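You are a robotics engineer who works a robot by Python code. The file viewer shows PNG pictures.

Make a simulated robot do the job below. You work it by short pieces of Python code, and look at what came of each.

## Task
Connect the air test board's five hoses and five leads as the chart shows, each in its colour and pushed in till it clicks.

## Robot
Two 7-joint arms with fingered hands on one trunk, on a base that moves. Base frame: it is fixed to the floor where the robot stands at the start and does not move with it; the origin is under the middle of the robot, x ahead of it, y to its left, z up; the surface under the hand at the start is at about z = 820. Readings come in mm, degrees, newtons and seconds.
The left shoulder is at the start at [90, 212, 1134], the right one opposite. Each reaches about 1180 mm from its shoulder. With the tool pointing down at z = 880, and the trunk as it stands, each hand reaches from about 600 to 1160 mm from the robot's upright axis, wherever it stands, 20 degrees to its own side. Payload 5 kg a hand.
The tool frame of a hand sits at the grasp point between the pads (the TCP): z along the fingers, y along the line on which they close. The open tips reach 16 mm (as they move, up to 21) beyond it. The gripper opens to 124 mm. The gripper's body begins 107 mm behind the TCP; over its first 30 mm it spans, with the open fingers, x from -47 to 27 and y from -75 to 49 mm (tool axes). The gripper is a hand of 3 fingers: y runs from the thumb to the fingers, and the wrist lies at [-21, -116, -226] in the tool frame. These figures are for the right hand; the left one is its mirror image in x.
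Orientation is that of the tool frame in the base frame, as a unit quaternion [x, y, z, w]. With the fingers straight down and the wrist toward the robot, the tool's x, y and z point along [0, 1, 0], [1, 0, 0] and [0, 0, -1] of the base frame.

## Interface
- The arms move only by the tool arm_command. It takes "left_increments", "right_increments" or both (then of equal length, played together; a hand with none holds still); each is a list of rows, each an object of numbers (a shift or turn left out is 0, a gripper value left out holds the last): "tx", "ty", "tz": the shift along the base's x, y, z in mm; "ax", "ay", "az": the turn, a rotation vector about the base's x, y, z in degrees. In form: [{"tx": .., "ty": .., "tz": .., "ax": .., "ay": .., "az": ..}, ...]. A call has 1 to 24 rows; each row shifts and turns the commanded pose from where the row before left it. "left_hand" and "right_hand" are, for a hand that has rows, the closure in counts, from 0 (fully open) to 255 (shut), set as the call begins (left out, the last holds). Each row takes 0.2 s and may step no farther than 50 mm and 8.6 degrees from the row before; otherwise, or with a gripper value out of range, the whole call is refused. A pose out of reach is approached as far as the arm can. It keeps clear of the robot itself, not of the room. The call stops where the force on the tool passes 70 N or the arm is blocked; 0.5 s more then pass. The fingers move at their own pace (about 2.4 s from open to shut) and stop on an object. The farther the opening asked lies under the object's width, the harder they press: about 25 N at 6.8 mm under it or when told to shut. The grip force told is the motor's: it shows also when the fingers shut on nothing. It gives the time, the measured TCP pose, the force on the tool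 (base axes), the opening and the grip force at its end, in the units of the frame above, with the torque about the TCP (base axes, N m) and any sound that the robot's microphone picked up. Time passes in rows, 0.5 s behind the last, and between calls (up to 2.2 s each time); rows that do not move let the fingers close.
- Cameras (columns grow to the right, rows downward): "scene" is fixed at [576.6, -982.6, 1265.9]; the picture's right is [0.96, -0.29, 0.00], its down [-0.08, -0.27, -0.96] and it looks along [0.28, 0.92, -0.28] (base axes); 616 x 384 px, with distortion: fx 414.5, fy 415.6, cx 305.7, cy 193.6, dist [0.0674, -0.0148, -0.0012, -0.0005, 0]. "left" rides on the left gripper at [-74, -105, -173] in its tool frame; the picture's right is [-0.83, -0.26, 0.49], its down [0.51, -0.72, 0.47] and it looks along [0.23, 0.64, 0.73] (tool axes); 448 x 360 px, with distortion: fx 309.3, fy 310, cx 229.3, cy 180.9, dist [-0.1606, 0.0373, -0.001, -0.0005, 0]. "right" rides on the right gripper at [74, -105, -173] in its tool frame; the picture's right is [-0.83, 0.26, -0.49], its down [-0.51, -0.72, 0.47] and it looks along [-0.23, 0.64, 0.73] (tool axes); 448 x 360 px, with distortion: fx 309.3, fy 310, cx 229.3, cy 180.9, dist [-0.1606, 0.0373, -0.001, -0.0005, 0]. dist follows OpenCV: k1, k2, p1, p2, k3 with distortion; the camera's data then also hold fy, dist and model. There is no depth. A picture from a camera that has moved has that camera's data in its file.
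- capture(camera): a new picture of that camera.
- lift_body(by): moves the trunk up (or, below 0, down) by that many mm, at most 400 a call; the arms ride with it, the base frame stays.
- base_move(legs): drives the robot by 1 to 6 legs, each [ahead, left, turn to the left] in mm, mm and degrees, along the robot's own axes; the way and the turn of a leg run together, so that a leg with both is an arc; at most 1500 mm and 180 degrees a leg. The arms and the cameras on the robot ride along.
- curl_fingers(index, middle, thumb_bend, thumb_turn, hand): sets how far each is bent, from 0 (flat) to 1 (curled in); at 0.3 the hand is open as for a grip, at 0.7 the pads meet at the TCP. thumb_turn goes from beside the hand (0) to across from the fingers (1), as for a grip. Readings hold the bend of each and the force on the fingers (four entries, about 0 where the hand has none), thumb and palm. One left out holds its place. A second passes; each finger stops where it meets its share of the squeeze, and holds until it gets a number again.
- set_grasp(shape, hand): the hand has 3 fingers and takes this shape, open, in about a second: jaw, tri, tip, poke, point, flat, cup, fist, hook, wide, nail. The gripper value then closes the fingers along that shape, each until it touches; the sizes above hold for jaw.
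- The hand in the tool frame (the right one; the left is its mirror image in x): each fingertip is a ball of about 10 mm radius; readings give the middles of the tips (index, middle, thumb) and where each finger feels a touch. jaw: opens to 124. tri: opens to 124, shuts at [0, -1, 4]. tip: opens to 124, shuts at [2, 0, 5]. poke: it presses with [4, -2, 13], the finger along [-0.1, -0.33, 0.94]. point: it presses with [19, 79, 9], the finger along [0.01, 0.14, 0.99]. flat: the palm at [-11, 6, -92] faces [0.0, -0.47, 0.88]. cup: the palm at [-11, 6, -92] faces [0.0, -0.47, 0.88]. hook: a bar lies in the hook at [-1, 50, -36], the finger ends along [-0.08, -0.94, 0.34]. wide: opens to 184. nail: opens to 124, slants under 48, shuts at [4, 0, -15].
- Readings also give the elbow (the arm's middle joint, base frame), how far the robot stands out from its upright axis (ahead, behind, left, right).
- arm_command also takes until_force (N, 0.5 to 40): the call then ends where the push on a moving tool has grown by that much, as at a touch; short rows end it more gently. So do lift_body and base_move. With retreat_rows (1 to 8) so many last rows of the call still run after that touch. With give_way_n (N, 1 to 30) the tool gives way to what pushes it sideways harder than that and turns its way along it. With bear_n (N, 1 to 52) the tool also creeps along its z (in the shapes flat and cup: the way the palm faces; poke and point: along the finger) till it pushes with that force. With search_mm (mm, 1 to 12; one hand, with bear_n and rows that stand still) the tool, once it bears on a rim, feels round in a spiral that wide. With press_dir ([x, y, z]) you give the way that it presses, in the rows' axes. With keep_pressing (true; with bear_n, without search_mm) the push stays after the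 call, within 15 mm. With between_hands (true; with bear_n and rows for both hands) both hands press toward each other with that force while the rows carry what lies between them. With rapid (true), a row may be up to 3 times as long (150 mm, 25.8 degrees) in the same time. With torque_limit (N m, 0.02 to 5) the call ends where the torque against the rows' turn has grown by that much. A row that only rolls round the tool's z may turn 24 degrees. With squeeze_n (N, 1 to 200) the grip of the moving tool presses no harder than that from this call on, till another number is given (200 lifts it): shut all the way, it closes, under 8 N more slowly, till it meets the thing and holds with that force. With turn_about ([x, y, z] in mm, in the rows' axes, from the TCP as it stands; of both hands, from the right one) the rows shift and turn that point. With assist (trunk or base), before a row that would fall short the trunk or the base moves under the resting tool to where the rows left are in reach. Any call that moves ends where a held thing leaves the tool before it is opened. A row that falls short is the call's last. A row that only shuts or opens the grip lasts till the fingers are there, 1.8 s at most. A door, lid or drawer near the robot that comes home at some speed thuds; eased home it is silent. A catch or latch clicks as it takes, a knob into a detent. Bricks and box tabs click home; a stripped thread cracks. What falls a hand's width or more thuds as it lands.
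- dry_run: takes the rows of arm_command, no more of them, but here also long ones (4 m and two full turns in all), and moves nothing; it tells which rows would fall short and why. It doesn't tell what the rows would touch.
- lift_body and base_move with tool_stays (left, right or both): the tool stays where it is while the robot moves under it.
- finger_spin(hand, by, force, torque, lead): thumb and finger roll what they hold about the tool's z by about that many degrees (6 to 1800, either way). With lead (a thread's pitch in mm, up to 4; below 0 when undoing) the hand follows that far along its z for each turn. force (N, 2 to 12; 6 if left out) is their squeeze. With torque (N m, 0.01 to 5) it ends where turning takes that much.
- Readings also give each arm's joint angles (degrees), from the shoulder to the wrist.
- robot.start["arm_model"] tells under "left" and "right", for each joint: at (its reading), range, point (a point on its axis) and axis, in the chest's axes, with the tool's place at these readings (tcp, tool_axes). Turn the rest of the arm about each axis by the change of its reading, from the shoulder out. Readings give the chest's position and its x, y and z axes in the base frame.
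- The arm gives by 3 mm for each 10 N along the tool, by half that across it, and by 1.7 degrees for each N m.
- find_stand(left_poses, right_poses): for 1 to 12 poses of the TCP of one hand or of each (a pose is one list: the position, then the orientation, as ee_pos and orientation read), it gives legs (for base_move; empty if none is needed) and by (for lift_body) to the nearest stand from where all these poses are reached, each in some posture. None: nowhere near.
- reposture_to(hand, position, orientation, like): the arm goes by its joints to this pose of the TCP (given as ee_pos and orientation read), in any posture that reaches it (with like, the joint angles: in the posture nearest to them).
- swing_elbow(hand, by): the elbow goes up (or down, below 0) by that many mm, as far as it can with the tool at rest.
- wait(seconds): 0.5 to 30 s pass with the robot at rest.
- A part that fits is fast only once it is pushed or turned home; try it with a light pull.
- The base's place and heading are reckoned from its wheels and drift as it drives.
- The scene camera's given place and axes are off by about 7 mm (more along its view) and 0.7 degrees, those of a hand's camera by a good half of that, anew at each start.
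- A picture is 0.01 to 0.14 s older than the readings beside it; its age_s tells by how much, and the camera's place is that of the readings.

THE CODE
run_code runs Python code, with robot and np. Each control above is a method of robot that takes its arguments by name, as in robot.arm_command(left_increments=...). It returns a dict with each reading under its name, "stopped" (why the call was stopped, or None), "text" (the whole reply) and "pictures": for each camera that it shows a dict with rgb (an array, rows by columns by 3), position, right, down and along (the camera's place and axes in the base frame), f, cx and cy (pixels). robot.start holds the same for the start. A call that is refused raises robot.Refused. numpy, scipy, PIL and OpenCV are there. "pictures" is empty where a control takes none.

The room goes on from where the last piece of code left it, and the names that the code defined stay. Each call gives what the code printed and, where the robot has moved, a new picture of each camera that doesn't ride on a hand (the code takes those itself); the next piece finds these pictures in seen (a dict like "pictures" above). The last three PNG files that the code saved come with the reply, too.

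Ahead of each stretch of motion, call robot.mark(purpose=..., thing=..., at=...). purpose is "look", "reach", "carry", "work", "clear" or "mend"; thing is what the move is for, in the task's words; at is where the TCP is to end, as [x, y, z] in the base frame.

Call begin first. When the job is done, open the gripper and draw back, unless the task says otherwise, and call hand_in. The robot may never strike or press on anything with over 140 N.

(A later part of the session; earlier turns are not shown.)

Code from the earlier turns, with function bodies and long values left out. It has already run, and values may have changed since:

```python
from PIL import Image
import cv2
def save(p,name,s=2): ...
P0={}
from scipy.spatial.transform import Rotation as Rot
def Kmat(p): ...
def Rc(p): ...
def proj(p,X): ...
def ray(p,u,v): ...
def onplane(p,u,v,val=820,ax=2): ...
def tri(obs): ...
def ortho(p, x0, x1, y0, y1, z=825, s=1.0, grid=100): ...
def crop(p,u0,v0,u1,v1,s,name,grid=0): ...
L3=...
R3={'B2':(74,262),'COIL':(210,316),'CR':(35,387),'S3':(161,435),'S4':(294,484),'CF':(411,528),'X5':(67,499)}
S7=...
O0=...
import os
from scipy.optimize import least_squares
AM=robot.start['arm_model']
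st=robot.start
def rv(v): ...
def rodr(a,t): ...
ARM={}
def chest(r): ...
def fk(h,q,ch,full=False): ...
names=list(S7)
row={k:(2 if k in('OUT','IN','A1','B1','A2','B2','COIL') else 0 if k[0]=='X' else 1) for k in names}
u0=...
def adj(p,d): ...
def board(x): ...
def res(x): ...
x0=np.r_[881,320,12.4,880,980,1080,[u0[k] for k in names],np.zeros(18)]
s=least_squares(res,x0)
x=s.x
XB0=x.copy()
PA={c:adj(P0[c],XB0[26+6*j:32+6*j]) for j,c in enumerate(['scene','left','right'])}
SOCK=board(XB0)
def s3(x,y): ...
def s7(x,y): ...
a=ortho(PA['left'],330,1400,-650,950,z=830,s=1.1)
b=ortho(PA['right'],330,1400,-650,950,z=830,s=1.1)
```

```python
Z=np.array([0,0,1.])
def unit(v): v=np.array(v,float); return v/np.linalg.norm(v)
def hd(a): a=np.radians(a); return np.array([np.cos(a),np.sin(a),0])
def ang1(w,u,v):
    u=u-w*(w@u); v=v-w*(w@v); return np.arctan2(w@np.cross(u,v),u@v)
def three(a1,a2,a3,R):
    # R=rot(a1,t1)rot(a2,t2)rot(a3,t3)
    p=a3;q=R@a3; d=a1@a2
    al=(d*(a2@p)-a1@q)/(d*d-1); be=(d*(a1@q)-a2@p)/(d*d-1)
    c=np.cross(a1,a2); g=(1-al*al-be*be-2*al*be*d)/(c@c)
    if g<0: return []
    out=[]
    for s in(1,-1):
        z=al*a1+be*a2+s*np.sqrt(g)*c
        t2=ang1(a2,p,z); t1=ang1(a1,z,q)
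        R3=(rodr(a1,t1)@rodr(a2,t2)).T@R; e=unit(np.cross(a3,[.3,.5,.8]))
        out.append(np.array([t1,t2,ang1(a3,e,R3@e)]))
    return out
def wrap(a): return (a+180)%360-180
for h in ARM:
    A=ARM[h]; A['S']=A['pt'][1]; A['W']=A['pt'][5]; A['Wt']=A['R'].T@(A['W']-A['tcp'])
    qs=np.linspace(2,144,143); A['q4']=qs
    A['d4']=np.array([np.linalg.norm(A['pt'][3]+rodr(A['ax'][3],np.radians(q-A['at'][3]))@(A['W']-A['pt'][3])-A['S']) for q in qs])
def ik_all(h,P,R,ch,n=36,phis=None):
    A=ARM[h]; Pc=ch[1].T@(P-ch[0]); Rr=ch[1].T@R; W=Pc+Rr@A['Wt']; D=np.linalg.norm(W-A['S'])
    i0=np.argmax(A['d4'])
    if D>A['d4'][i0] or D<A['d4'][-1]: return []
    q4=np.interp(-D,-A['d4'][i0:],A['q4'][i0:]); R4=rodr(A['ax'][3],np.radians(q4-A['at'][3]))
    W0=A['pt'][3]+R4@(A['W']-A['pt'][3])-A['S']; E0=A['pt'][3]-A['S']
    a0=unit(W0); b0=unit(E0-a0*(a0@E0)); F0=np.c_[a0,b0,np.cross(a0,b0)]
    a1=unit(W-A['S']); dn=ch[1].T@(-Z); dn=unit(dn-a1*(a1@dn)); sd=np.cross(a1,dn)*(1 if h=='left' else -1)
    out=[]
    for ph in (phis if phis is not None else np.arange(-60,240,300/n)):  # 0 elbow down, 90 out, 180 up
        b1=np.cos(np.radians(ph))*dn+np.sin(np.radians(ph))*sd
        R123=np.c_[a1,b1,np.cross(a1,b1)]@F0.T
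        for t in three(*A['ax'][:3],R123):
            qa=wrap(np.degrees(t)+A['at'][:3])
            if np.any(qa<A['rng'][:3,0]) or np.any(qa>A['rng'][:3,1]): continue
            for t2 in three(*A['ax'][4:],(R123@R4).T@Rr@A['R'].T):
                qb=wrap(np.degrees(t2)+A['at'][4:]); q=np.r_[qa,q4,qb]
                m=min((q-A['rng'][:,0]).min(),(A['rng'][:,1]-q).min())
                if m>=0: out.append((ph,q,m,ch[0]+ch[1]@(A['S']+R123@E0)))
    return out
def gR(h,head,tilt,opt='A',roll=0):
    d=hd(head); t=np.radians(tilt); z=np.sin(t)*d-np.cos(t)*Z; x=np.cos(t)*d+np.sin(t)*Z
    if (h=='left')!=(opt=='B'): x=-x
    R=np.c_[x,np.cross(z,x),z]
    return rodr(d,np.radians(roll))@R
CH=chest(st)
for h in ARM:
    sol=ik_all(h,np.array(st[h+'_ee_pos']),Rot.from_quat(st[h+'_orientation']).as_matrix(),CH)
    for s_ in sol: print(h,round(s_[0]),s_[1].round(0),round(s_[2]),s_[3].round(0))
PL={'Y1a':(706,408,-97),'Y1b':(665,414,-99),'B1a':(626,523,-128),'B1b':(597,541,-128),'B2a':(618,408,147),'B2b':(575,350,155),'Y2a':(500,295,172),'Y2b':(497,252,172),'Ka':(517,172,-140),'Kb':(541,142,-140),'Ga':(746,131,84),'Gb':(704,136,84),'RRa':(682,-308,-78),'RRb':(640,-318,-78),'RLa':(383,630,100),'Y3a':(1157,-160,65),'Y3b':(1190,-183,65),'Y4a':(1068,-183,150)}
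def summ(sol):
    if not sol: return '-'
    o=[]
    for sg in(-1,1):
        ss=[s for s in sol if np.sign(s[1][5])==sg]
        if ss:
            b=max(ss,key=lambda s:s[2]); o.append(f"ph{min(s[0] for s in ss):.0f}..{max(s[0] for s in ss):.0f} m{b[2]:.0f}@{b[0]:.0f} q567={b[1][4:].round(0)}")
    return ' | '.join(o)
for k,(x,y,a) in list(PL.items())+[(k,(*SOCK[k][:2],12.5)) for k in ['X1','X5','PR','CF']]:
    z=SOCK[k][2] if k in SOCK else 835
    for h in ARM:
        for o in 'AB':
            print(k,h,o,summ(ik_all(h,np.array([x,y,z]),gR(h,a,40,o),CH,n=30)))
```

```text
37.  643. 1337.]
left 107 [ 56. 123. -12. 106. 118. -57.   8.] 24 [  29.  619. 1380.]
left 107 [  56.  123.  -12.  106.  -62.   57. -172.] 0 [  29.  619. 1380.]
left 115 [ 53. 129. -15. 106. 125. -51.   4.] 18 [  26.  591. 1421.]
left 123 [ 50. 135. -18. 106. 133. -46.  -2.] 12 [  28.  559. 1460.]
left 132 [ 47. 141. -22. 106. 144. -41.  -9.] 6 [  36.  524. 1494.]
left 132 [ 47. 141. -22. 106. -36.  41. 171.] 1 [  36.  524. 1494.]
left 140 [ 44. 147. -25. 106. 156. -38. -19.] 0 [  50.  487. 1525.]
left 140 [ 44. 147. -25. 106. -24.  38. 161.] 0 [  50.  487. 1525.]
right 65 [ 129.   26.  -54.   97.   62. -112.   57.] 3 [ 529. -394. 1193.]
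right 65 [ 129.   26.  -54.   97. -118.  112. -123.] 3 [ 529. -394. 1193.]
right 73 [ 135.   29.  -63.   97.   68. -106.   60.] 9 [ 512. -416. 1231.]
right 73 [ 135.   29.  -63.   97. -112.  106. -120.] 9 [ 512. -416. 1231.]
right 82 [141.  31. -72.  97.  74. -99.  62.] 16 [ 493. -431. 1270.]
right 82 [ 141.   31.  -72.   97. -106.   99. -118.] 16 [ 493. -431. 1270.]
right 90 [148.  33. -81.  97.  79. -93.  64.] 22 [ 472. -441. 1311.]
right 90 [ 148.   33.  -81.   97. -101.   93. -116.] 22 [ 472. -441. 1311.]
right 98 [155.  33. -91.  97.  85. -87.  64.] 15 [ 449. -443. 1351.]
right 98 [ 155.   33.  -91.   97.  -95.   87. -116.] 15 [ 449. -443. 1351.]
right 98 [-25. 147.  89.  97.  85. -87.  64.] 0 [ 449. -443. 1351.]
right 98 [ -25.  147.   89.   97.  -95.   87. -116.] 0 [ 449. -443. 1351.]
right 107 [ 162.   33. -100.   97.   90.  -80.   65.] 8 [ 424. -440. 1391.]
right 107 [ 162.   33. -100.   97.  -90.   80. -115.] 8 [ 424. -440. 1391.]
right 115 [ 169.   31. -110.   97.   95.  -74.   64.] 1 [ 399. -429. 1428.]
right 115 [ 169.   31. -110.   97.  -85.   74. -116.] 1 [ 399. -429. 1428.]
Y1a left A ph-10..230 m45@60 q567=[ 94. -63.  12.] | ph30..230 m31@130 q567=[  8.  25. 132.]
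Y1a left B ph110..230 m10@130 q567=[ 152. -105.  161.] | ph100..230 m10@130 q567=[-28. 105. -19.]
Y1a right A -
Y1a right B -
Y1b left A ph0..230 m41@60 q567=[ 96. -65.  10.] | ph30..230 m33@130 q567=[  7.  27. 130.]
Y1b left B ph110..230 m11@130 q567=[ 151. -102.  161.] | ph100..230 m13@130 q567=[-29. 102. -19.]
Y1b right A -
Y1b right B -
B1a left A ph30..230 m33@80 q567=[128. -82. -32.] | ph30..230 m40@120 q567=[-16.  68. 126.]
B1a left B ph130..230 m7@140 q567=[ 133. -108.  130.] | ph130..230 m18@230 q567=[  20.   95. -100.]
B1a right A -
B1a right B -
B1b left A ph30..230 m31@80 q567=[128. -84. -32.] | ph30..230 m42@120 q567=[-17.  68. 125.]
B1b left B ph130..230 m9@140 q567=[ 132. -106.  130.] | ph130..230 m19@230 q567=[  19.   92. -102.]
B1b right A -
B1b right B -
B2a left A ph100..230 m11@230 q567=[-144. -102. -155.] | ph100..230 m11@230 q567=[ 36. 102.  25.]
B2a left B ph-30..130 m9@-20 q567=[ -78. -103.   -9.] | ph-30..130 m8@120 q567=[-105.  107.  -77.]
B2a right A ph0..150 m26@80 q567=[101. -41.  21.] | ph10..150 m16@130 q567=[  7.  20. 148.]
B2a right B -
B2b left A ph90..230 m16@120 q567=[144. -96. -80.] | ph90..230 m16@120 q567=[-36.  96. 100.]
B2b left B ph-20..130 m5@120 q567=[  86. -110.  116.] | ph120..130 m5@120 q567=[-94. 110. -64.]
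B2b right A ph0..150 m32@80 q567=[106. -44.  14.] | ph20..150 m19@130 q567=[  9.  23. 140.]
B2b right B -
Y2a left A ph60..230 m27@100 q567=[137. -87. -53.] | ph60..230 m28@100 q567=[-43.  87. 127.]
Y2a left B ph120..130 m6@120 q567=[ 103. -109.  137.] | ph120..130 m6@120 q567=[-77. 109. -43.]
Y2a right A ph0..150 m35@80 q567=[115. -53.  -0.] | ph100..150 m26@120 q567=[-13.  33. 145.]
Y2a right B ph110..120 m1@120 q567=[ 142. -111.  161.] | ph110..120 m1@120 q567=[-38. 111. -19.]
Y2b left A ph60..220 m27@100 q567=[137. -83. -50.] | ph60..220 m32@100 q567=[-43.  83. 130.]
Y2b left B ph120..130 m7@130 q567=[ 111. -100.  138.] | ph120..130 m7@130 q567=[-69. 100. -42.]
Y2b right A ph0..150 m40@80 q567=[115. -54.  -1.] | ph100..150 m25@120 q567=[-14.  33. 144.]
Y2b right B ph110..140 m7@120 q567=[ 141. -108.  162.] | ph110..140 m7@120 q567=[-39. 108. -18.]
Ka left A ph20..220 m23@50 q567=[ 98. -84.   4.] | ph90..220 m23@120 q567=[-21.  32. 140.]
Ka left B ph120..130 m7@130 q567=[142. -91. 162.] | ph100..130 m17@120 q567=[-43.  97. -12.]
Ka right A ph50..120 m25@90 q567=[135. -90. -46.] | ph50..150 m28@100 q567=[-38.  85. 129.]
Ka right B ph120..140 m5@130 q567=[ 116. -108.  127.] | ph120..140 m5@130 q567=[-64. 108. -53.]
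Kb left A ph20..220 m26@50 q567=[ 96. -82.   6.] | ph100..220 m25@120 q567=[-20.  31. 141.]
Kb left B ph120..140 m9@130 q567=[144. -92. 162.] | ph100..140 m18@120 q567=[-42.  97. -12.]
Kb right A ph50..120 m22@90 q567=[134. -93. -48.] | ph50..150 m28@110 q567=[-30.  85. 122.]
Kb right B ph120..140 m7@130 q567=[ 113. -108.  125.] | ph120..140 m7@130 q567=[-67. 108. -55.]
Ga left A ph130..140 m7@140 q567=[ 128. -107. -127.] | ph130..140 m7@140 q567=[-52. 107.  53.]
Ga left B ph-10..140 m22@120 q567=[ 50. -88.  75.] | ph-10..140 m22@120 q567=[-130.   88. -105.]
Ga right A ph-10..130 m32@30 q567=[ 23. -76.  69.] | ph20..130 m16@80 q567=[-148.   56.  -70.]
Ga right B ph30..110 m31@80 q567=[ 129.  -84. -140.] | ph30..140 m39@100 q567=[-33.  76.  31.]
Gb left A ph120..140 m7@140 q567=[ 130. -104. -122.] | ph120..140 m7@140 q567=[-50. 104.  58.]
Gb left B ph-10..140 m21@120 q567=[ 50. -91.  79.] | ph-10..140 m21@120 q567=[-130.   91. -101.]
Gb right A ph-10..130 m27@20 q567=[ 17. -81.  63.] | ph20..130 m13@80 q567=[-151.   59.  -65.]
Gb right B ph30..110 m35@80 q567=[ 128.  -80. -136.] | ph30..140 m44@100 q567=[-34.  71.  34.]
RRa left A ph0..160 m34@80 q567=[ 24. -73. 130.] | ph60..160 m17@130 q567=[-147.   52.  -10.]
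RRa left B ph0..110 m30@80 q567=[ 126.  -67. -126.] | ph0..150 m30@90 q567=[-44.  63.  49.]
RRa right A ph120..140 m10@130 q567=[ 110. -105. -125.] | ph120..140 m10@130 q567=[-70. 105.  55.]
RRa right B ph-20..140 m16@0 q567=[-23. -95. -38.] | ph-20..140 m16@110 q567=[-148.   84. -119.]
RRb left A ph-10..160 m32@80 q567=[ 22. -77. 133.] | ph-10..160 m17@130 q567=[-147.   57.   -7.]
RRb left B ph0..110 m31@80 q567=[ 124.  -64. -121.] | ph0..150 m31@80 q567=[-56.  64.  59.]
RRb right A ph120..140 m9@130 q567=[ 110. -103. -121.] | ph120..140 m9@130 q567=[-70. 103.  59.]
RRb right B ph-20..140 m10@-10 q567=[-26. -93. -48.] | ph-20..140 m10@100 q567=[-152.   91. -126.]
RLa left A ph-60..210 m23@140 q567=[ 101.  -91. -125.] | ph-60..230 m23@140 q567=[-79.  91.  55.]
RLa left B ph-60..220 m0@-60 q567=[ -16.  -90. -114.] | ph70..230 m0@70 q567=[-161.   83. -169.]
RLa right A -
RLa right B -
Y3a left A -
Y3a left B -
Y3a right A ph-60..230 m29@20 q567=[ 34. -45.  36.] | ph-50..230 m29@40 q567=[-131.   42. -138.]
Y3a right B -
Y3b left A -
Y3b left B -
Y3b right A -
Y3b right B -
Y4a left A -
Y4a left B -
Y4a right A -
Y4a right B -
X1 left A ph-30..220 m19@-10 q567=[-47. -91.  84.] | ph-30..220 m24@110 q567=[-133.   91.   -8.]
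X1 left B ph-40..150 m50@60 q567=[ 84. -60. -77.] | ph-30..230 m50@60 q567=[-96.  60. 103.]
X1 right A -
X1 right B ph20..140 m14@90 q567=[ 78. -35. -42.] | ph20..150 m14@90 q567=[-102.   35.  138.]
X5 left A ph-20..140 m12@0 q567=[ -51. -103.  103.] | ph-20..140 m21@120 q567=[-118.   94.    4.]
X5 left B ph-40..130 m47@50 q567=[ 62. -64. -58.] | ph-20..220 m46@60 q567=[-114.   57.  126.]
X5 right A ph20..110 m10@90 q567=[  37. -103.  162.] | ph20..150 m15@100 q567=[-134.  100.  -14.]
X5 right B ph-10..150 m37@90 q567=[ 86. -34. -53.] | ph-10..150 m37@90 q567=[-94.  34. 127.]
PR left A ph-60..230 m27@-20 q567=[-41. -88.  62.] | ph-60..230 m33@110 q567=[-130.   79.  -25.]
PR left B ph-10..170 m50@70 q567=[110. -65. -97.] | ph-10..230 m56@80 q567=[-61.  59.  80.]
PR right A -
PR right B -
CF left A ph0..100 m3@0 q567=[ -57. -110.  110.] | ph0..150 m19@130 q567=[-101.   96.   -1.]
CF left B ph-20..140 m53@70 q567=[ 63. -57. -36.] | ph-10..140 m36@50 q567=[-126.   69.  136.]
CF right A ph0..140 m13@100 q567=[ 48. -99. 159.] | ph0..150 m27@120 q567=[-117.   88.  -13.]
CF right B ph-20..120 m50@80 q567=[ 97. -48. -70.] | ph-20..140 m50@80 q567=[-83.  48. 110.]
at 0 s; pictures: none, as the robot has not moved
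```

```python
N=hd(12.5); U=hd(12.5-90)
for h,ks in [('left',['X1','S1','X5','IN']),('right',['X5','CF','B1'])]:
  for k in ks:
    for tilt in (40,50):
        for roll in (0,20,40,60,90):
            rr=-roll if h=='left' else roll
            sol=[s for s in ik_all(h,SOCK[k]-18*N,gR(h,12.5,tilt,'A',rr),CH,phis=[0,30,60,90]) if s[1][5]<0 and s[1][1]<110]
            print(h,k,tilt,rr,' '.join(f"{s[0]}:{s[1][4:].round(0).astype(int)}m{s[2]:.0f}z{s[3][2]:.0f}" for s in sol))
```

```text
left X1 40 0 0:[-41 -98  89]m17z747 30:[ -18 -110  111]m5z793 60:[   9 -112  137]m3z917 90:[  34 -103  161]m11z1086
left X1 40 -20 0:[ -22 -106   97]m9z759 30:[   3 -110  123]m5z805 60:[  28 -103  148]m12z931 90:[ 47 -88 168]m4z1103
left X1 40 -40 0:[  -1 -110  109]m5z764 30:[  24 -105  134]m10z810 60:[ 44 -91 155]m17z935 90:[ 59 -71 170]m2z1107
left X1 40 -60 0:[  21 -109  120]m6z761 30:[ 43 -96 142]m19z806 60:[ 60 -77 157]m15z929 90:[ 73 -54 168]m4z1098
left X1 40 -90 0:[  49 -100  133]m15z747 30:[ 68 -80 145]m27z789 60:[ 85 -57 151]m21z905 90:[106 -34 148]m24z1064
left X1 50 0 0:[-41 -89  96]m26z725 30:[ -23 -103  117]m12z771 60:[   1 -108  143]m7z897 90:[  24 -102  168]m4z1069
left X1 50 -20 0:[-24 -97 104]m18z736 30:[  -3 -103  129]m12z783 60:[  19 -100  155]m15z911
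left X1 50 -40 0:[  -5 -102  115]m13z742 30:[ 17 -99 141]m16z789 60:[ 34 -88 163]m9z918
left X1 50 -60 0:[  15 -102  127]m13z742 30:[ 34 -92 150]m22z788 60:[ 49 -75 169]m3z915
left X1 50 -90 0:[ 43 -95 141]m20z731 30:[ 59 -76 157]m15z776 60:[ 72 -54 168]m4z897
left S1 40 0 0:[ -33 -101   76]m14z796 30:[  -9 -110  100]m5z842 60:[  17 -108  126]m7z968 90:[ 39 -97 149]m18z1140 90:[ 39 -97 149]m12z1140
left S1 40 -20 0:[ -14 -111   87]m4z819 30:[  13 -112  113]m3z864 60:[  37 -101  136]m14z988 90:[ 55 -83 153]m19z1157 90:[ 55 -83 153]m19z1157
left S1 40 -40 30:[  34 -108  125]m7z876 60:[ 55 -91 142]m24z996 90:[ 72 -70 153]m19z1160 90:[ 72 -70 153]m19z1160
left S1 40 -60 30:[  53 -101  134]m14z876 60:[ 73 -80 144]m28z993 90:[ 91 -58 148]m24z1151 90:[ 91 -58 148]m24z1151
left S1 40 -90 0:[  56 -109  132]m6z819 30:[ 78 -89 140]m26z859 60:[ 99 -67 141]m31z968 90:[125 -47 131]m39z1117
left S1 50 0 0:[-31 -92  83]m23z769 30:[ -12 -102  107]m13z816 60:[  10 -102  132]m13z946 90:[ 30 -94 156]m16z1124 90:[ 30 -94 156]m6z1124
left S1 50 -20 0:[ -15 -103   93]m12z790 30:[   8 -105  119]m10z837 60:[ 29 -97 143]m18z966 90:[ 45 -81 163]m9z1141 90:[ 45 -81 163]m9z1141
left S1 50 -40 0:[   4 -109  107]m6z804 30:[  28 -103  132]m12z850 60:[ 47 -87 151]m21z976 90:[ 61 -67 166]m6z1148 90:[ 61 -67 166]m6z1148
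left S1 50 -60 0:[  23 -111  121]m4z808 30:[ 46 -97 142]m18z853 60:[ 64 -77 156]m16z976 90:[ 78 -54 164]m8z1143 90:[ 78 -54 164]m8z1143
left S1 50 -90 0:[  50 -105  140]m10z799 30:[ 71 -85 151]m21z841 60:[ 89 -62 155]m17z958 90:[111 -39 150]m22z1117
left X5 40 0 0:[ -52 -105  102]m10z775 90:[  39 -113  171]m1z1087
left X5 40 -20 0:[ -33 -109  111]m6z776 60:[  25 -112  161]m3z940
left X5 40 -40 0:[ -12 -110  123]m5z770 30:[  15 -109  148]m6z815 60:[ 38 -98 171]m1z939
left X5 40 -60 0:[   9 -106  134]m9z757 30:[ 31 -97 158]m14z803 90:[  61  -61 -169]m3z1098
left X5 40 -90 0:[ 37 -92 146]m23z730 30:[ 53 -74 163]m9z775 90:[  71  -31 -168]m4z1063
left X5 50 0 0:[-54 -97 109]m16z752 30:[ -31 -113  126]m2z795
left X5 50 -20 0:[ -37 -102  118]m13z755 30:[ -12 -112  141]m3z799 60:[  15 -111  167]m4z921 90:[  39 -100 -171]m1z1087
left X5 50 -40 0:[ -18 -103  129]m12z751 30:[   6 -106  154]m9z797 90:[  46  -83 -162]m10z1094
left X5 50 -60 0:[   2 -100  141]m15z742 30:[ 22 -95 166]m6z788 90:[  49  -65 -154]m18z1089
left X5 50 -90 0:[ 28 -88 155]m17z720 60:[  50  -55 -165]m7z891 90:[  50  -36 -142]m30z1062
left IN 40 0 0:[ -45 -112   77]m3z859 90:[  47 -111  153]m4z1194
left IN 40 -20 90:[ 62 -97 162]m10z1210
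left IN 40 -40 60:[  57 -103  156]m12z1050 90:[ 75 -81 166]m6z1214
left IN 40 -60 30:[  51 -110  150]m5z921 60:[ 71 -89 162]m10z1041 90:[ 88 -65 166]m6z1205 90:[ 88 -65 166]m6z1205
left IN 40 -90 0:[  53 -111  149]m4z842 30:[ 73 -90 160]m12z886 60:[ 91 -66 163]m9z1006 90:[113 -43 158]m14z1170 90:[113 -43 158]m14z1170
left IN 50 0 0:[ -44 -104   83]m11z828 90:[  38 -109  160]m6z1178
left IN 50 -20 0:[ -27 -115   96]m0z849 60:[  31 -113  151]m2z1022 90:[ 52 -96 171]m1z1195
left IN 50 -40 60:[  48 -102  164]m8z1030
left IN 50 -60 30:[  43 -108  157]m7z900
left IN 50 -90 0:[  45 -109  156]m6z827 30:[ 64 -89 170]m2z873
right X5 40 0 30:[ -23 -110  127]m5z885 60:[   8 -112  146]m3z971 90:[  38 -105  164]m8z1088
right X5 40 20 30:[  -5 -107  138]m8z881 60:[  24 -104  158]m11z975
right X5 40 40 0:[ -13 -100  128]m1z832 30:[  13 -101  149]m14z869 60:[ 37 -92 168]m4z970
right X5 40 60 0:[  6 -96 137]m5z813 30:[ 28 -90 157]m15z851
right X5 40 90 0:[ 33 -82 146]m11z779 30:[ 50 -68 162]m10z817
right X5 50 0 30:[ -30 -105  133]m8z858 60:[   0 -110  152]m5z948 90:[  29 -105  171]m1z1072
right X5 50 20 30:[ -12 -103  145]m12z856 60:[  15 -103  165]m7z954
right X5 50 40 0:[-20 -95 135]m1z811 30:[  4 -98 156]m16z849 90:[  47  -79 -167]m5z1095
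right X5 50 60 0:[ -2 -91 145]m5z796 30:[ 19 -88 166]m6z835 90:[  52  -62 -158]m14z1090
right X5 50 90 0:[ 24 -79 156]m10z767 60:[  50  -52 -166]m6z916 90:[  56  -34 -146]m26z1064
right CF 40 0 0:[ -47 -101   94]m3z854 30:[ -20 -113  113]m2z892 60:[  11 -115  135]m0z997 90:[  40 -105  156]m10z1140
right CF 40 20 0:[ -27 -108  104]m6z863 30:[   1 -113  126]m2z902 60:[  30 -107  148]m8z1010 90:[ 54 -92 164]m8z1156
right CF 40 40 0:[  -6 -110  116]m5z862 30:[  22 -107  139]m8z902 60:[ 46 -95 157]m15z1011 90:[ 66 -77 169]m3z1160
right CF 40 60 0:[  15 -108  128]m7z852 30:[ 40 -98 148]m17z892 60:[ 60 -81 162]m10z1001 90:[ 78 -60 171]m1z1151
right CF 40 90 0:[ 43 -96 142]m19z821 30:[ 63 -79 156]m16z861 60:[ 81 -58 163]m9z969 90:[103 -37 162]m10z1117
right CF 50 0 0:[-48 -94 100]m4z823 30:[ -24 -107  118]m8z863 60:[   4 -111  141]m4z973 90:[  31 -104  163]m9z1124
right CF 50 20 0:[ -31 -101  110]m6z833 30:[  -5 -108  132]m7z875 60:[  22 -104  155]m11z987
right CF 50 40 0:[ -12 -104  122]m9z836 30:[  14 -104  145]m11z878 60:[ 37 -94 166]m6z992
right CF 50 60 0:[   8 -103  135]m12z829 30:[ 31 -95 156]m16z871
right CF 50 90 0:[ 35 -93 151]m18z805 30:[ 53 -77 167]m5z847
right B1 40 0 90:[  42 -112  153]m3z1192
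right B1 40 20 60:[  27 -113  154]m2z1103 90:[  56 -102  166]m6z1208
right B1 40 40 30:[  13 -111  150]m3z1009 60:[  42 -102  167]m5z1094
right B1 40 60 30:[  29 -101  162]m10z981
right B1 40 90 0:[ 27 -92 158]m1z887 90:[  82  -42 -165]m7z1170
right B1 50 0 90:[  34 -111  161]m4z1176
right B1 50 20 60:[  19 -112  160]m3z1078
right B1 50 40 30:[   5 -109  156]m3z984
right B1 50 60 30:[  20 -101  170]m2z963 90:[  64  -74 -161]m11z1195
right B1 50 90 60:[  53  -65 -159]m13z1024 90:[  67  -47 -146]m26z1170
at 0 s; pictures: none, as the robot has not moved
```

```python
def mkch(u,dist,head,dz=0,pitch=33.8,cx=75):
    b=SOCK['X3']+u*U-dist*N; Rz=rodr(Z,np.radians(head))
    return (np.array([b[0],b[1],0])+Rz@np.array([cx,0,1145+dz]),Rz@rodr(np.array([0,1.,0]),np.radians(pitch)))
def best(h,P,Rs,ch,br=-1,phis=(30,45,60,75,90,105,120)):
    b=None
    for i,R in enumerate(Rs):
        for s in ik_all(h,P,R,ch,phis=phis):
            if np.sign(s[1][5])==br and s[3][2]>960 and s[1][1]<120 and (b is None or s[2]>b[2]): b=s+(i,)
    return b
b0=-SOCK['X3']; print('now u',b0@U,'dist',-(b0@N))
for dz,pitch,cx in [(0,33.8,75),(200,15,30)]:
  for u,dist,head in [(130,920,0),(0,850,12.5),(130,800,12.5),(300,800,12.5),(300,800,35),(450,750,35)]:
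    ch=mkch(u,dist,head,dz,pitch,cx); o=[]
    for br in(-1,1):
      for k in ['PR','X1','X5','CF','OUT','A1','COIL']:
        b=best('left',SOCK[k]-18*N,[gR('left',12.5,40,'A',-r) for r in(0,20)],ch,br)
        o.append(f"{k}:{b[2]:.0f}@{b[0]}" if b else k+':-')
      o.append('||')
    print(dz,(u,dist,head),' '.join(o))
```

```text
now u 132.97387213612387 dist 920.3565920980051
0 (130, 920, 0) PR:26@75 X1:13@75 X5:5@120 CF:2@120 OUT:22@90 A1:8@105 COIL:2@105 || PR:39@105 X1:29@105 X5:26@105 CF:24@120 OUT:33@105 A1:15@90 COIL:17@105 ||
0 (0, 850, 12.5) PR:14@75 X1:6@120 X5:10@120 CF:1@120 OUT:9@105 A1:- COIL:- || PR:24@90 X1:27@105 X5:28@120 CF:11@105 OUT:17@90 A1:18@105 COIL:19@120 ||
0 (130, 800, 12.5) PR:21@75 X1:7@75 X5:14@120 CF:11@120 OUT:16@90 A1:- COIL:4@120 || PR:30@90 X1:25@105 X5:25@120 CF:23@120 OUT:28@105 A1:18@105 COIL:14@120 ||
0 (300, 800, 12.5) PR:34@90 X1:22@75 X5:7@120 CF:9@120 OUT:33@90 A1:12@90 COIL:- || PR:41@105 X1:28@90 X5:26@105 CF:18@120 OUT:36@90 A1:20@90 COIL:19@105 ||
0 (300, 800, 35) PR:38@90 X1:24@75 X5:8@75 CF:1@75 OUT:34@90 A1:16@90 COIL:5@105 || PR:42@90 X1:37@105 X5:32@105 CF:21@105 OUT:34@90 A1:23@105 COIL:22@105 ||
0 (450, 750, 35) PR:45@90 X1:35@75 X5:16@75 CF:4@75 OUT:35@90 A1:27@90 COIL:8@105 || PR:42@75 X1:34@105 X5:32@105 CF:25@105 OUT:35@75 A1:31@90 COIL:23@105 ||
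200 (130, 920, 0) PR:34@60 X1:28@45 X5:20@30 CF:11@30 OUT:25@75 A1:11@60 COIL:6@60 || PR:32@105 X1:25@105 X5:31@105 CF:30@105 OUT:32@90 A1:34@105 COIL:27@105 ||
200 (0, 850, 12.5) PR:23@60 X1:20@45 X5:17@30 CF:4@45 OUT:13@75 A1:4@60 COIL:5@120 || PR:30@105 X1:27@105 X5:27@105 CF:8@75 OUT:35@105 A1:27@105 COIL:23@105 ||
200 (130, 800, 12.5) PR:29@60 X1:22@45 X5:18@120 CF:15@120 OUT:21@75 A1:4@60 COIL:11@120 || PR:28@105 X1:21@105 X5:29@105 CF:24@105 OUT:30@90 A1:30@105 COIL:27@120 ||
200 (300, 800, 12.5) PR:41@75 X1:32@45 X5:20@45 CF:15@120 OUT:36@75 A1:17@75 COIL:6@120 || PR:33@105 X1:19@105 X5:23@105 CF:27@105 OUT:33@90 A1:30@105 COIL:28@105 ||
200 (300, 800, 35) PR:45@60 X1:37@45 X5:25@45 CF:11@45 OUT:39@75 A1:21@75 COIL:10@60 || PR:39@105 X1:25@105 X5:27@105 CF:20@90 OUT:37@105 A1:39@105 COIL:32@105 ||
200 (450, 750, 35) PR:59@75 X1:45@60 X5:30@45 CF:14@60 OUT:48@75 A1:31@75 COIL:14@75 || PR:41@90 X1:25@105 X5:21@105 CF:32@105 OUT:42@90 A1:36@105 COIL:37@105 ||
at 0 s; pictures: none, as the robot has not moved
```

```python
LAST=dict(st)
LOG=[]
def upd(r,show=None):
    LAST.update({k:v for k,v in r.items() if k not in('pictures',)})
    LOG.append({k:v for k,v in r.items() if k not in('pictures',)})
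    if show:
        h=show
        print('t',r.get('clock'),'stop',r.get('stopped'),'P',r[h+'_ee_pos'],'F',r[h+'_force'],'M',r[h+'_moment'],'open',r[h+'_opening'],'grip',r[h+'_grip_force'])
        print('   q',r[h+'_joint angles'],'elb',r[h+'_elbow'],'tips',r[h+'_fingertips'],'ff',r[h+'_finger forces'])
        ex=[l for l in r['text'].split('\n') if not l.startswith(('left_','right_','clock','trunk','robot x','stands','chest'))]
        if ex: print('   ',ex)
    return r
def pose(h,r=None):
    r=r or LAST
    return np.array(r[h+'_ee_pos'],float),Rot.from_quat(r[h+'_orientation']).as_matrix()
robot.mark(purpose='reach',thing='yellow lead',at=[706,408,838])
r=upd(robot.set_grasp(shape='tip',hand='left'),'left')
print(r['text'])
p=robot.capture(camera='left'); print(p.keys()); save(p['pictures']['left'],'left.png',2)
```

```text
t 0.9 stop None P [584.6, 573.2, 1201.6] F [0.2, 0.3, 0.1] M [0.0, 0.01, 0.0] open 119.2 grip 0.0
   q [49.2, 93.2, 20.1, 105.8, 92.4, -87.8, 16.9] elb [110.5, 692.4, 1180.8] tips [[-1.1, 66.2, 4.0], [13.5, -4.0, -50.8], [0.5, -72.6, 1.9]] ff [0.1, 0.1, 0.0, 0.0, 0.0, 0.1]
clock: 0.9
left_ee_pos: [584.6, 573.2, 1201.6]
left_orientation: [0.707, 0.707, 0.0, 0.001]
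left_force: [0.2, 0.3, 0.1]
left_moment: [0.0, 0.01, 0.0]
left_opening: 119.2
left_grip_force: 0.0
left_shape: tip
left_bend: [0.32, 0.9, 0.3, 0.97]
left_finger forces: [0.1, 0.1, 0.0, 0.0, 0.0, 0.1]
left_fingertips: [[-1.1, 66.2, 4.0], [13.5, -4.0, -50.8], [0.5, -72.6, 1.9]]
left_joint angles: [49.2, 93.2, 20.1, 105.8, 92.4, -87.8, 16.9]
left_elbow: [110.5, 692.4, 1180.8]
right_ee_pos: [760.3, -40.9, 1236.8]
right_orientation: [0.708, 0.706, 0.0, 0.0]
right_force: [-0.2, -0.2, 0.8]
right_moment: [0.02, 0.02, -0.03]
right_opening: 123.7
right_grip_force: 0.0
right_shape: jaw
right_bend: [0.3, 0.3, 0.3, 0.97]
right_finger forces: [0.0, 0.0, 0.0, 0.1, 0.0, 0.0]
right_fingertips: [[9.5, 71.2, 4.4], [-16.3, 72.0, 5.4], [-0.3, -72.0, 1.9]]
right_joint angles: [125.2, 23.4, -49.1, 97.4, 57.8, -115.2, 54.8]
right_elbow: [540.6, -375.7, 1167.3]
trunk travel left (down, up): [-325.0, 238.0]
robot x, y, heading: [-2.0, -1.6, -0.2]
stands out: [856.0, 289.0, 763.0, 469.0]
chest position: [72.8, 0.4, 1144.7]
chest axes: [[0.8311, 0.0, -0.5561], [0.0, 1.0, 0.0], [0.5561, 0.0, 0.8311]]
dict_keys(['stopped', 'text', 'taken', 'pictures'])
at 1 s; pictures: scene, left.png
```

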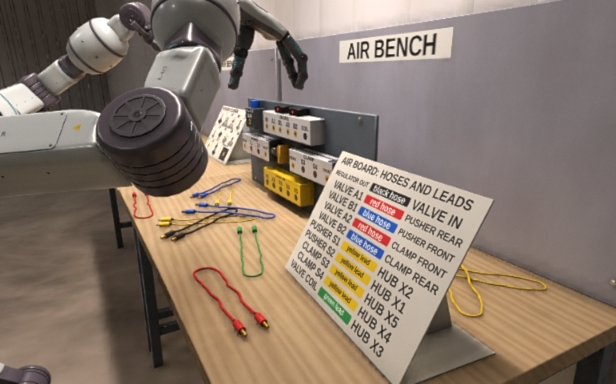

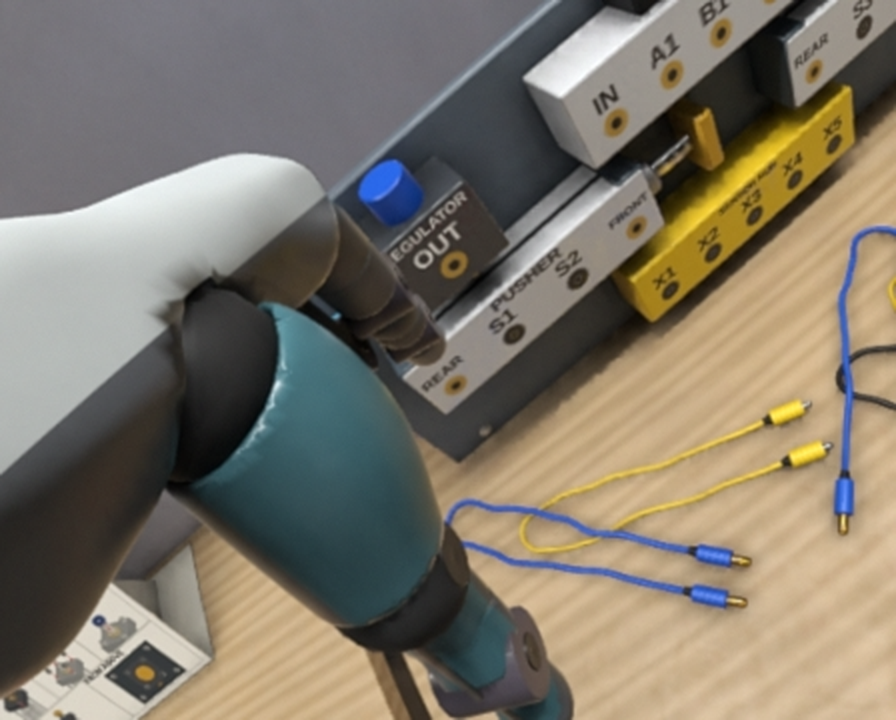

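```python
from scipy.spatial.transform import Slerp
def rvec(R): return np.degrees(Rot.from_matrix(R).as_rotvec())
def dense(wps,n=200):
    # wps: list of (P,R); corner-rounded dense path
    Ps=[];Rs=[]
    for (P0_,R0_),(P1_,R1_) in zip(wps[:-1],wps[1:]):
        w=np.radians(rvec(R1_@R0_.T)); m=max(2,int(max(np.linalg.norm(P1_-P0_)/2,np.degrees(np.linalg.norm(w))/0.35)))
        for t in np.arange(m)/m: Ps.append(P0_+t*(P1_-P0_)); Rs.append(rv(w*t)@R0_)
    Ps.append(wps[-1][0]);Rs.append(wps[-1][1])
    return np.array(Ps),Rs
def plan(wps,v=40,w=7.5,ease=True):
    Ps,Rs=dense(wps); RR=Rot.from_matrix(np.array(Rs))
    ds=np.maximum(np.linalg.norm(np.diff(Ps,axis=0),axis=1)/v,np.degrees((RR[1:]*RR[:-1].inv()).magnitude())/w)+1e-9
    S=np.r_[0,np.cumsum(ds)]; T=S[-1]
    n=max(1,int(np.ceil(T+(1.0 if ease and T>1.2 else 0))))
    wt=np.ones(n)
    if ease and n>=3: wt[0]=.55; wt[-1]=.45
    ss=np.cumsum(wt)/wt.sum()*T
    sl=Slerp(S,RR)
    return [(np.array([np.interp(s_,S,Ps[:,i]) for i in range(3)]),sl(min(s_,T)).as_matrix()) for s_ in ss]
def torows(start,ps):
    rows=[];P,R=start
    for P1,R1 in ps:
        d=P1-P;a=rvec(R1@R.T); rows.append(dict(tx=float(d[0]),ty=float(d[1]),tz=float(d[2]),ax=float(a[0]),ay=float(a[1]),az=float(a[2]))); P,R=P1,R1
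    return rows
def ikstep(h,q,P,R,ch,it=12):
    q=np.array(q,float)
    for _ in range(it):
        p,r_,pts,axs=fk(h,q,ch,True); e=np.r_[(P-p)/300,np.radians(rvec(R@r_.T))]
        if np.linalg.norm(e)<1e-4: break
        J=np.r_[np.cross(axs,p-pts).T/300,axs.T]
        q+=np.degrees(J.T@np.linalg.solve(J@J.T+1e-4*np.eye(6),e))
    return q
def sim(h,ps,q=None,ch=None,every=3):
    q=LAST[h+'_joint angles'] if q is None else q; ch=ch or chest(LAST); out=[]
    for i,(P,R) in enumerate(ps):
        q=ikstep(h,q,P,R,ch); A=ARM[h]; m=min((q-A['rng'][:,0]).min(),(A['rng'][:,1]-q).min())
        pts=fk(h,q,ch,True)[2]; out.append(q)
        if every and (i%every==0 or i==len(ps)-1): print(i,P.round(0),q.round(0),'m',round(m),'elb',pts[3].round(0),'wr',pts[5].round(0))
    return out
def dry(h,rows):
    r=robot.dry_run(**{h+'_increments':rows[:24]}); print('dry:',r['text'][:600]); return r
def go(h,wps,hand=None,v=40,w=7.5,show=True,ease=True,tail=0,**kw):
    s0=pose(h); ps=plan([s0]+list(wps),v,w,ease); rows=torows(s0,ps)+[{'tx':0.}]*tail
    for i in range(0,len(rows),24):
        a={h+'_increments':rows[i:i+24]}
        if hand is not None and i==0: a[h+'_hand']=int(hand)
        r=upd(robot.arm_command(**a,**kw),h if show else None)
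        if r['stopped']: break
    return r
PICS=[]
def cap(c,tag=''):
    p=robot.capture(camera=c)['pictures'][c]; p=dict(p); p['cam']=c; p['tag']=tag
    if c!='scene': p['pose']=pose(c); p['tips']=np.array(LAST[c+'_fingertips']); p['q']=LAST[c+'_joint angles']
    PICS.append(p); return p
PIN={'left':np.array([-2,0,5.]),'right':np.array([2,0,5.])}
h='left'; Rg=gR(h,-97,45); C=np.array([706,410,836.])
pre=(C+np.array([0,0,55])-15*hd(-97)-Rg@PIN[h],Rg)
ps=plan([pose(h),pre]); sim(h,ps); dry(h,torows(pose(h),ps))
robot.mark(purpose='reach',thing='yellow lead',at=list(map(float,C)))
r=go(h,[pre],hand=185,tail=1)
p=cap('left','Y1a pre'); save(p,'left.png',3)
```

```text
0 [ 591.  565. 1185.] [ 48.  92.  19. 106.  93. -86.  18.] m 29 elb [ 115.  690. 1169.] wr [ 476.  597. 1409.]
3 [ 629.  522. 1092.] [ 45.  85.  15. 106.  96. -77.  20.] m 38 elb [ 130.  689. 1106.] wr [ 519.  610. 1304.]
6 [ 666.  479. 1000.] [ 47.  79.   3. 104. 102. -67.  18.] m 40 elb [ 145.  682. 1054.] wr [ 563.  618. 1187.]
9 [703. 436. 907.] [ 50.  66.  -4.  97. 104. -63.  13.] m 47 elb [177. 650. 958.] wr [ 608.  618. 1058.]
10 [708. 430. 893.] [ 50.  64.  -5.  96. 105. -63.  12.] m 48 elb [183. 643. 943.] wr [ 615.  617. 1038.]
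dry: every row is in reach
left fingertips at the last pose, as now bent (base frame): [[773.0, 418.0, 892.0], [709.0, 476.0, 921.0], [635.0, 438.0, 893.0]]
t 3.8 stop None P [708.0, 427.9, 895.9] F [-0.3, 0.0, 0.0] M [0.0, -0.03, 0.02] open 35.0 grip 0.1
   q [50.2, 63.1, -3.3, 96.1, 103.1, -65.3, 12.6] elb [182.7, 638.7, 931.7] tips [[-1.4, 26.1, 5.5], [12.6, -4.2, -57.3], [0.2, -27.1, 3.3]] ff [0.0, 0.0, 0.0, 0.0, 0.1, 0.0]
    ["left joints allow a turn about the tool's z of: [110.0, -190.0]"]
at 4 s; pictures: scene, left.png
```

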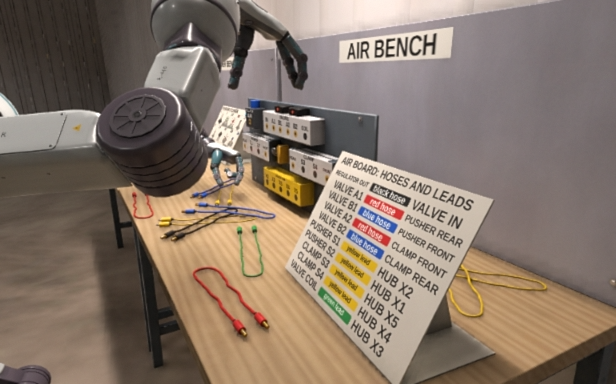

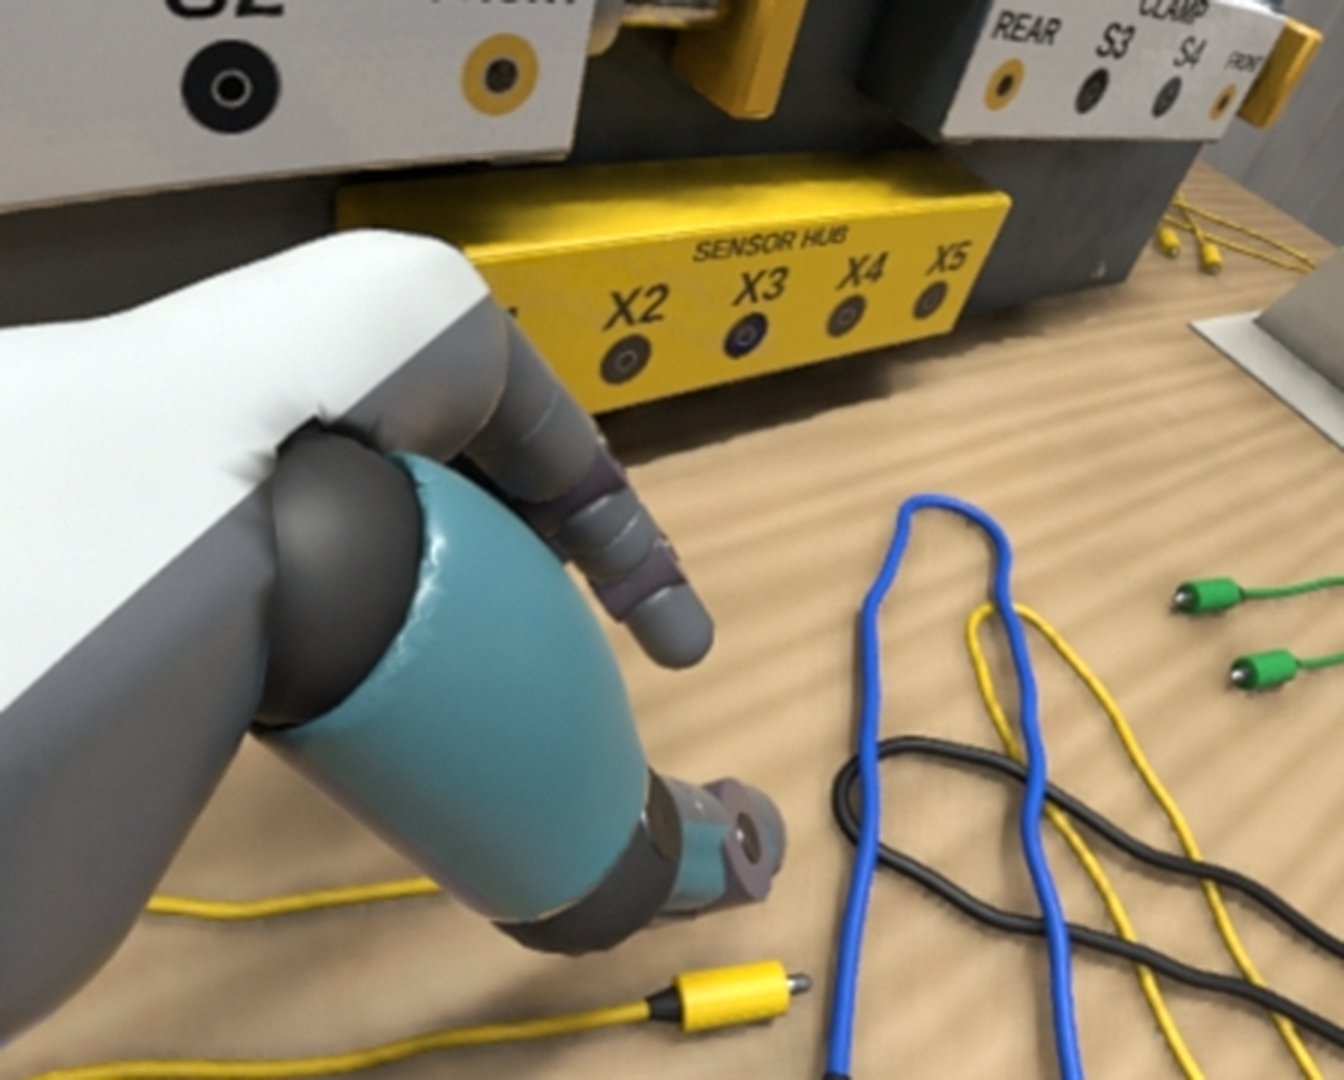

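```python
from scipy import ndimage as ndi
for c in P0: P0[c]=dict(P0[c]); P0[c]['cam']=c; P0[c]['tag']='start'
MNT={c:XB0[26+6*j:32+6*j].copy() for j,c in enumerate(['scene','left','right'])}
def cal(p): return adj(p,MNT[p['cam']]+p.get('dd',0))
def rect(p,O,e1,e2,w,hh,s,interp=cv2.INTER_CUBIC):
    # image right = e1, image up = e2, centre O
    a=(np.arange(int(2*w*s)+1)/s-w); b=(hh-np.arange(int(2*hh*s)+1)/s)
    A,B=np.meshgrid(a,b); X=O+A[...,None]*e1+B[...,None]*e2
    uv=proj(p,X.reshape(-1,3)).astype(np.float32)
    return cv2.remap(p['rgb'],uv[:,0].reshape(A.shape),uv[:,1].reshape(A.shape),interp)
def findsock(p,k,rng=7,R0=(8.5,11.5)):
    pc=cal(p); s=4; w=24
    uv=proj(pc,[SOCK[k]+a*U+b*Z for a in(-11,11) for b in(-11,11)]); H,W=p['rgb'].shape[:2]
    if uv[:,0].min()<0 or uv[:,0].max()>W-1 or uv[:,1].min()<0 or uv[:,1].max()>H-1: return None
    im=rect(pc,SOCK[k],U,Z,w,w,s).astype(np.float32)
    hose=k not in('S1','S2','S3','S4','COIL') and k[0]!='X'
    g=(im[...,0]-im[...,2]) if hose else -(im[...,0]+im[...,1])/2
    g=ndi.gaussian_filter(g,1.5)
    th=np.linspace(0,2*np.pi,48,endpoint=False); cs,sn=np.cos(th),np.sin(th)
    def sc(a,b,r):
        f=lambda rr: ndi.map_coordinates(g,[(w-b-rr*sn)*s,(w+a+rr*cs)*s],order=1)
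        return f(r-1.2)-f(r+1.2)
    bst=max((np.percentile(sc(a,b,10),25),a,b) for a in np.arange(-rng,rng+.1,1) for b in np.arange(-rng,rng+.1,1))
    from scipy.optimize import minimize
    o=minimize(lambda x:-np.mean(sc(*x)),[bst[1],bst[2],10],method='Nelder-Mead',options=dict(initial_simplex=np.array([bst[1],bst[2],10])+np.r_[np.zeros((1,3)),np.eye(3)*.6],xatol=.02,fatol=.01))
    a,b,r=o.x; v=sc(a,b,r); X=SOCK[k]+a*U+b*Z
    return dict(uv=proj(pc,X)[0],a=a,b=b,r=r,q=np.percentile(v,8)/max(np.mean(v),1),m=np.mean(v),im=im.clip(0,255).astype(np.uint8))
def socks(p,ks=None,name=None,rng=7):
    out={};tiles=[]
    for k in ks or names:
        f=findsock(p,k,rng)
        if f is None: continue
        ok=f['q']>0.3 and f['m']>12 and 8<f['r']<12.5
        if ok: out[k]=f['uv']
        t=np.ascontiguousarray(f['im']); cv2.circle(t,(int(round((24+f['a'])*4)),int(round((24-f['b'])*4))),int(round(f['r']*4)),(0,255,0) if ok else (255,0,0),1); cv2.putText(t,f"{k} {f['a']:.1f} {f['b']:.1f} r{f['r']:.1f}",(2,14),0,.45,(0,255,255),1); tiles.append(t)
    if name and tiles:
        while len(tiles)%7: tiles.append(tiles[0]*0)
        Image.fromarray(np.vstack([np.hstack(tiles[i:i+7]) for i in range(0,len(tiles),7)])).save(name)
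    p['so']=out; return out
print(socks(P0['left'],name='a.png').keys()); print(socks(P0['right'],name='b.png').keys()); print(socks(PICS[-1],name='c.png').keys())
```

```text
dict_keys(['OUT', 'IN', 'A1', 'B1', 'PR', 'S1', 'S2', 'PF', 'CR', 'S3', 'X1', 'X2', 'X3', 'X4', 'X5'])
dict_keys(['B2', 'COIL', 'CR', 'S3', 'S4', 'CF', 'X5'])
dict_keys(['S2', 'PF', 'CR', 'S3', 'S4', 'X2', 'X3', 'X4', 'X5'])
at 4 s; pictures: a.png, b.png, c.png
```

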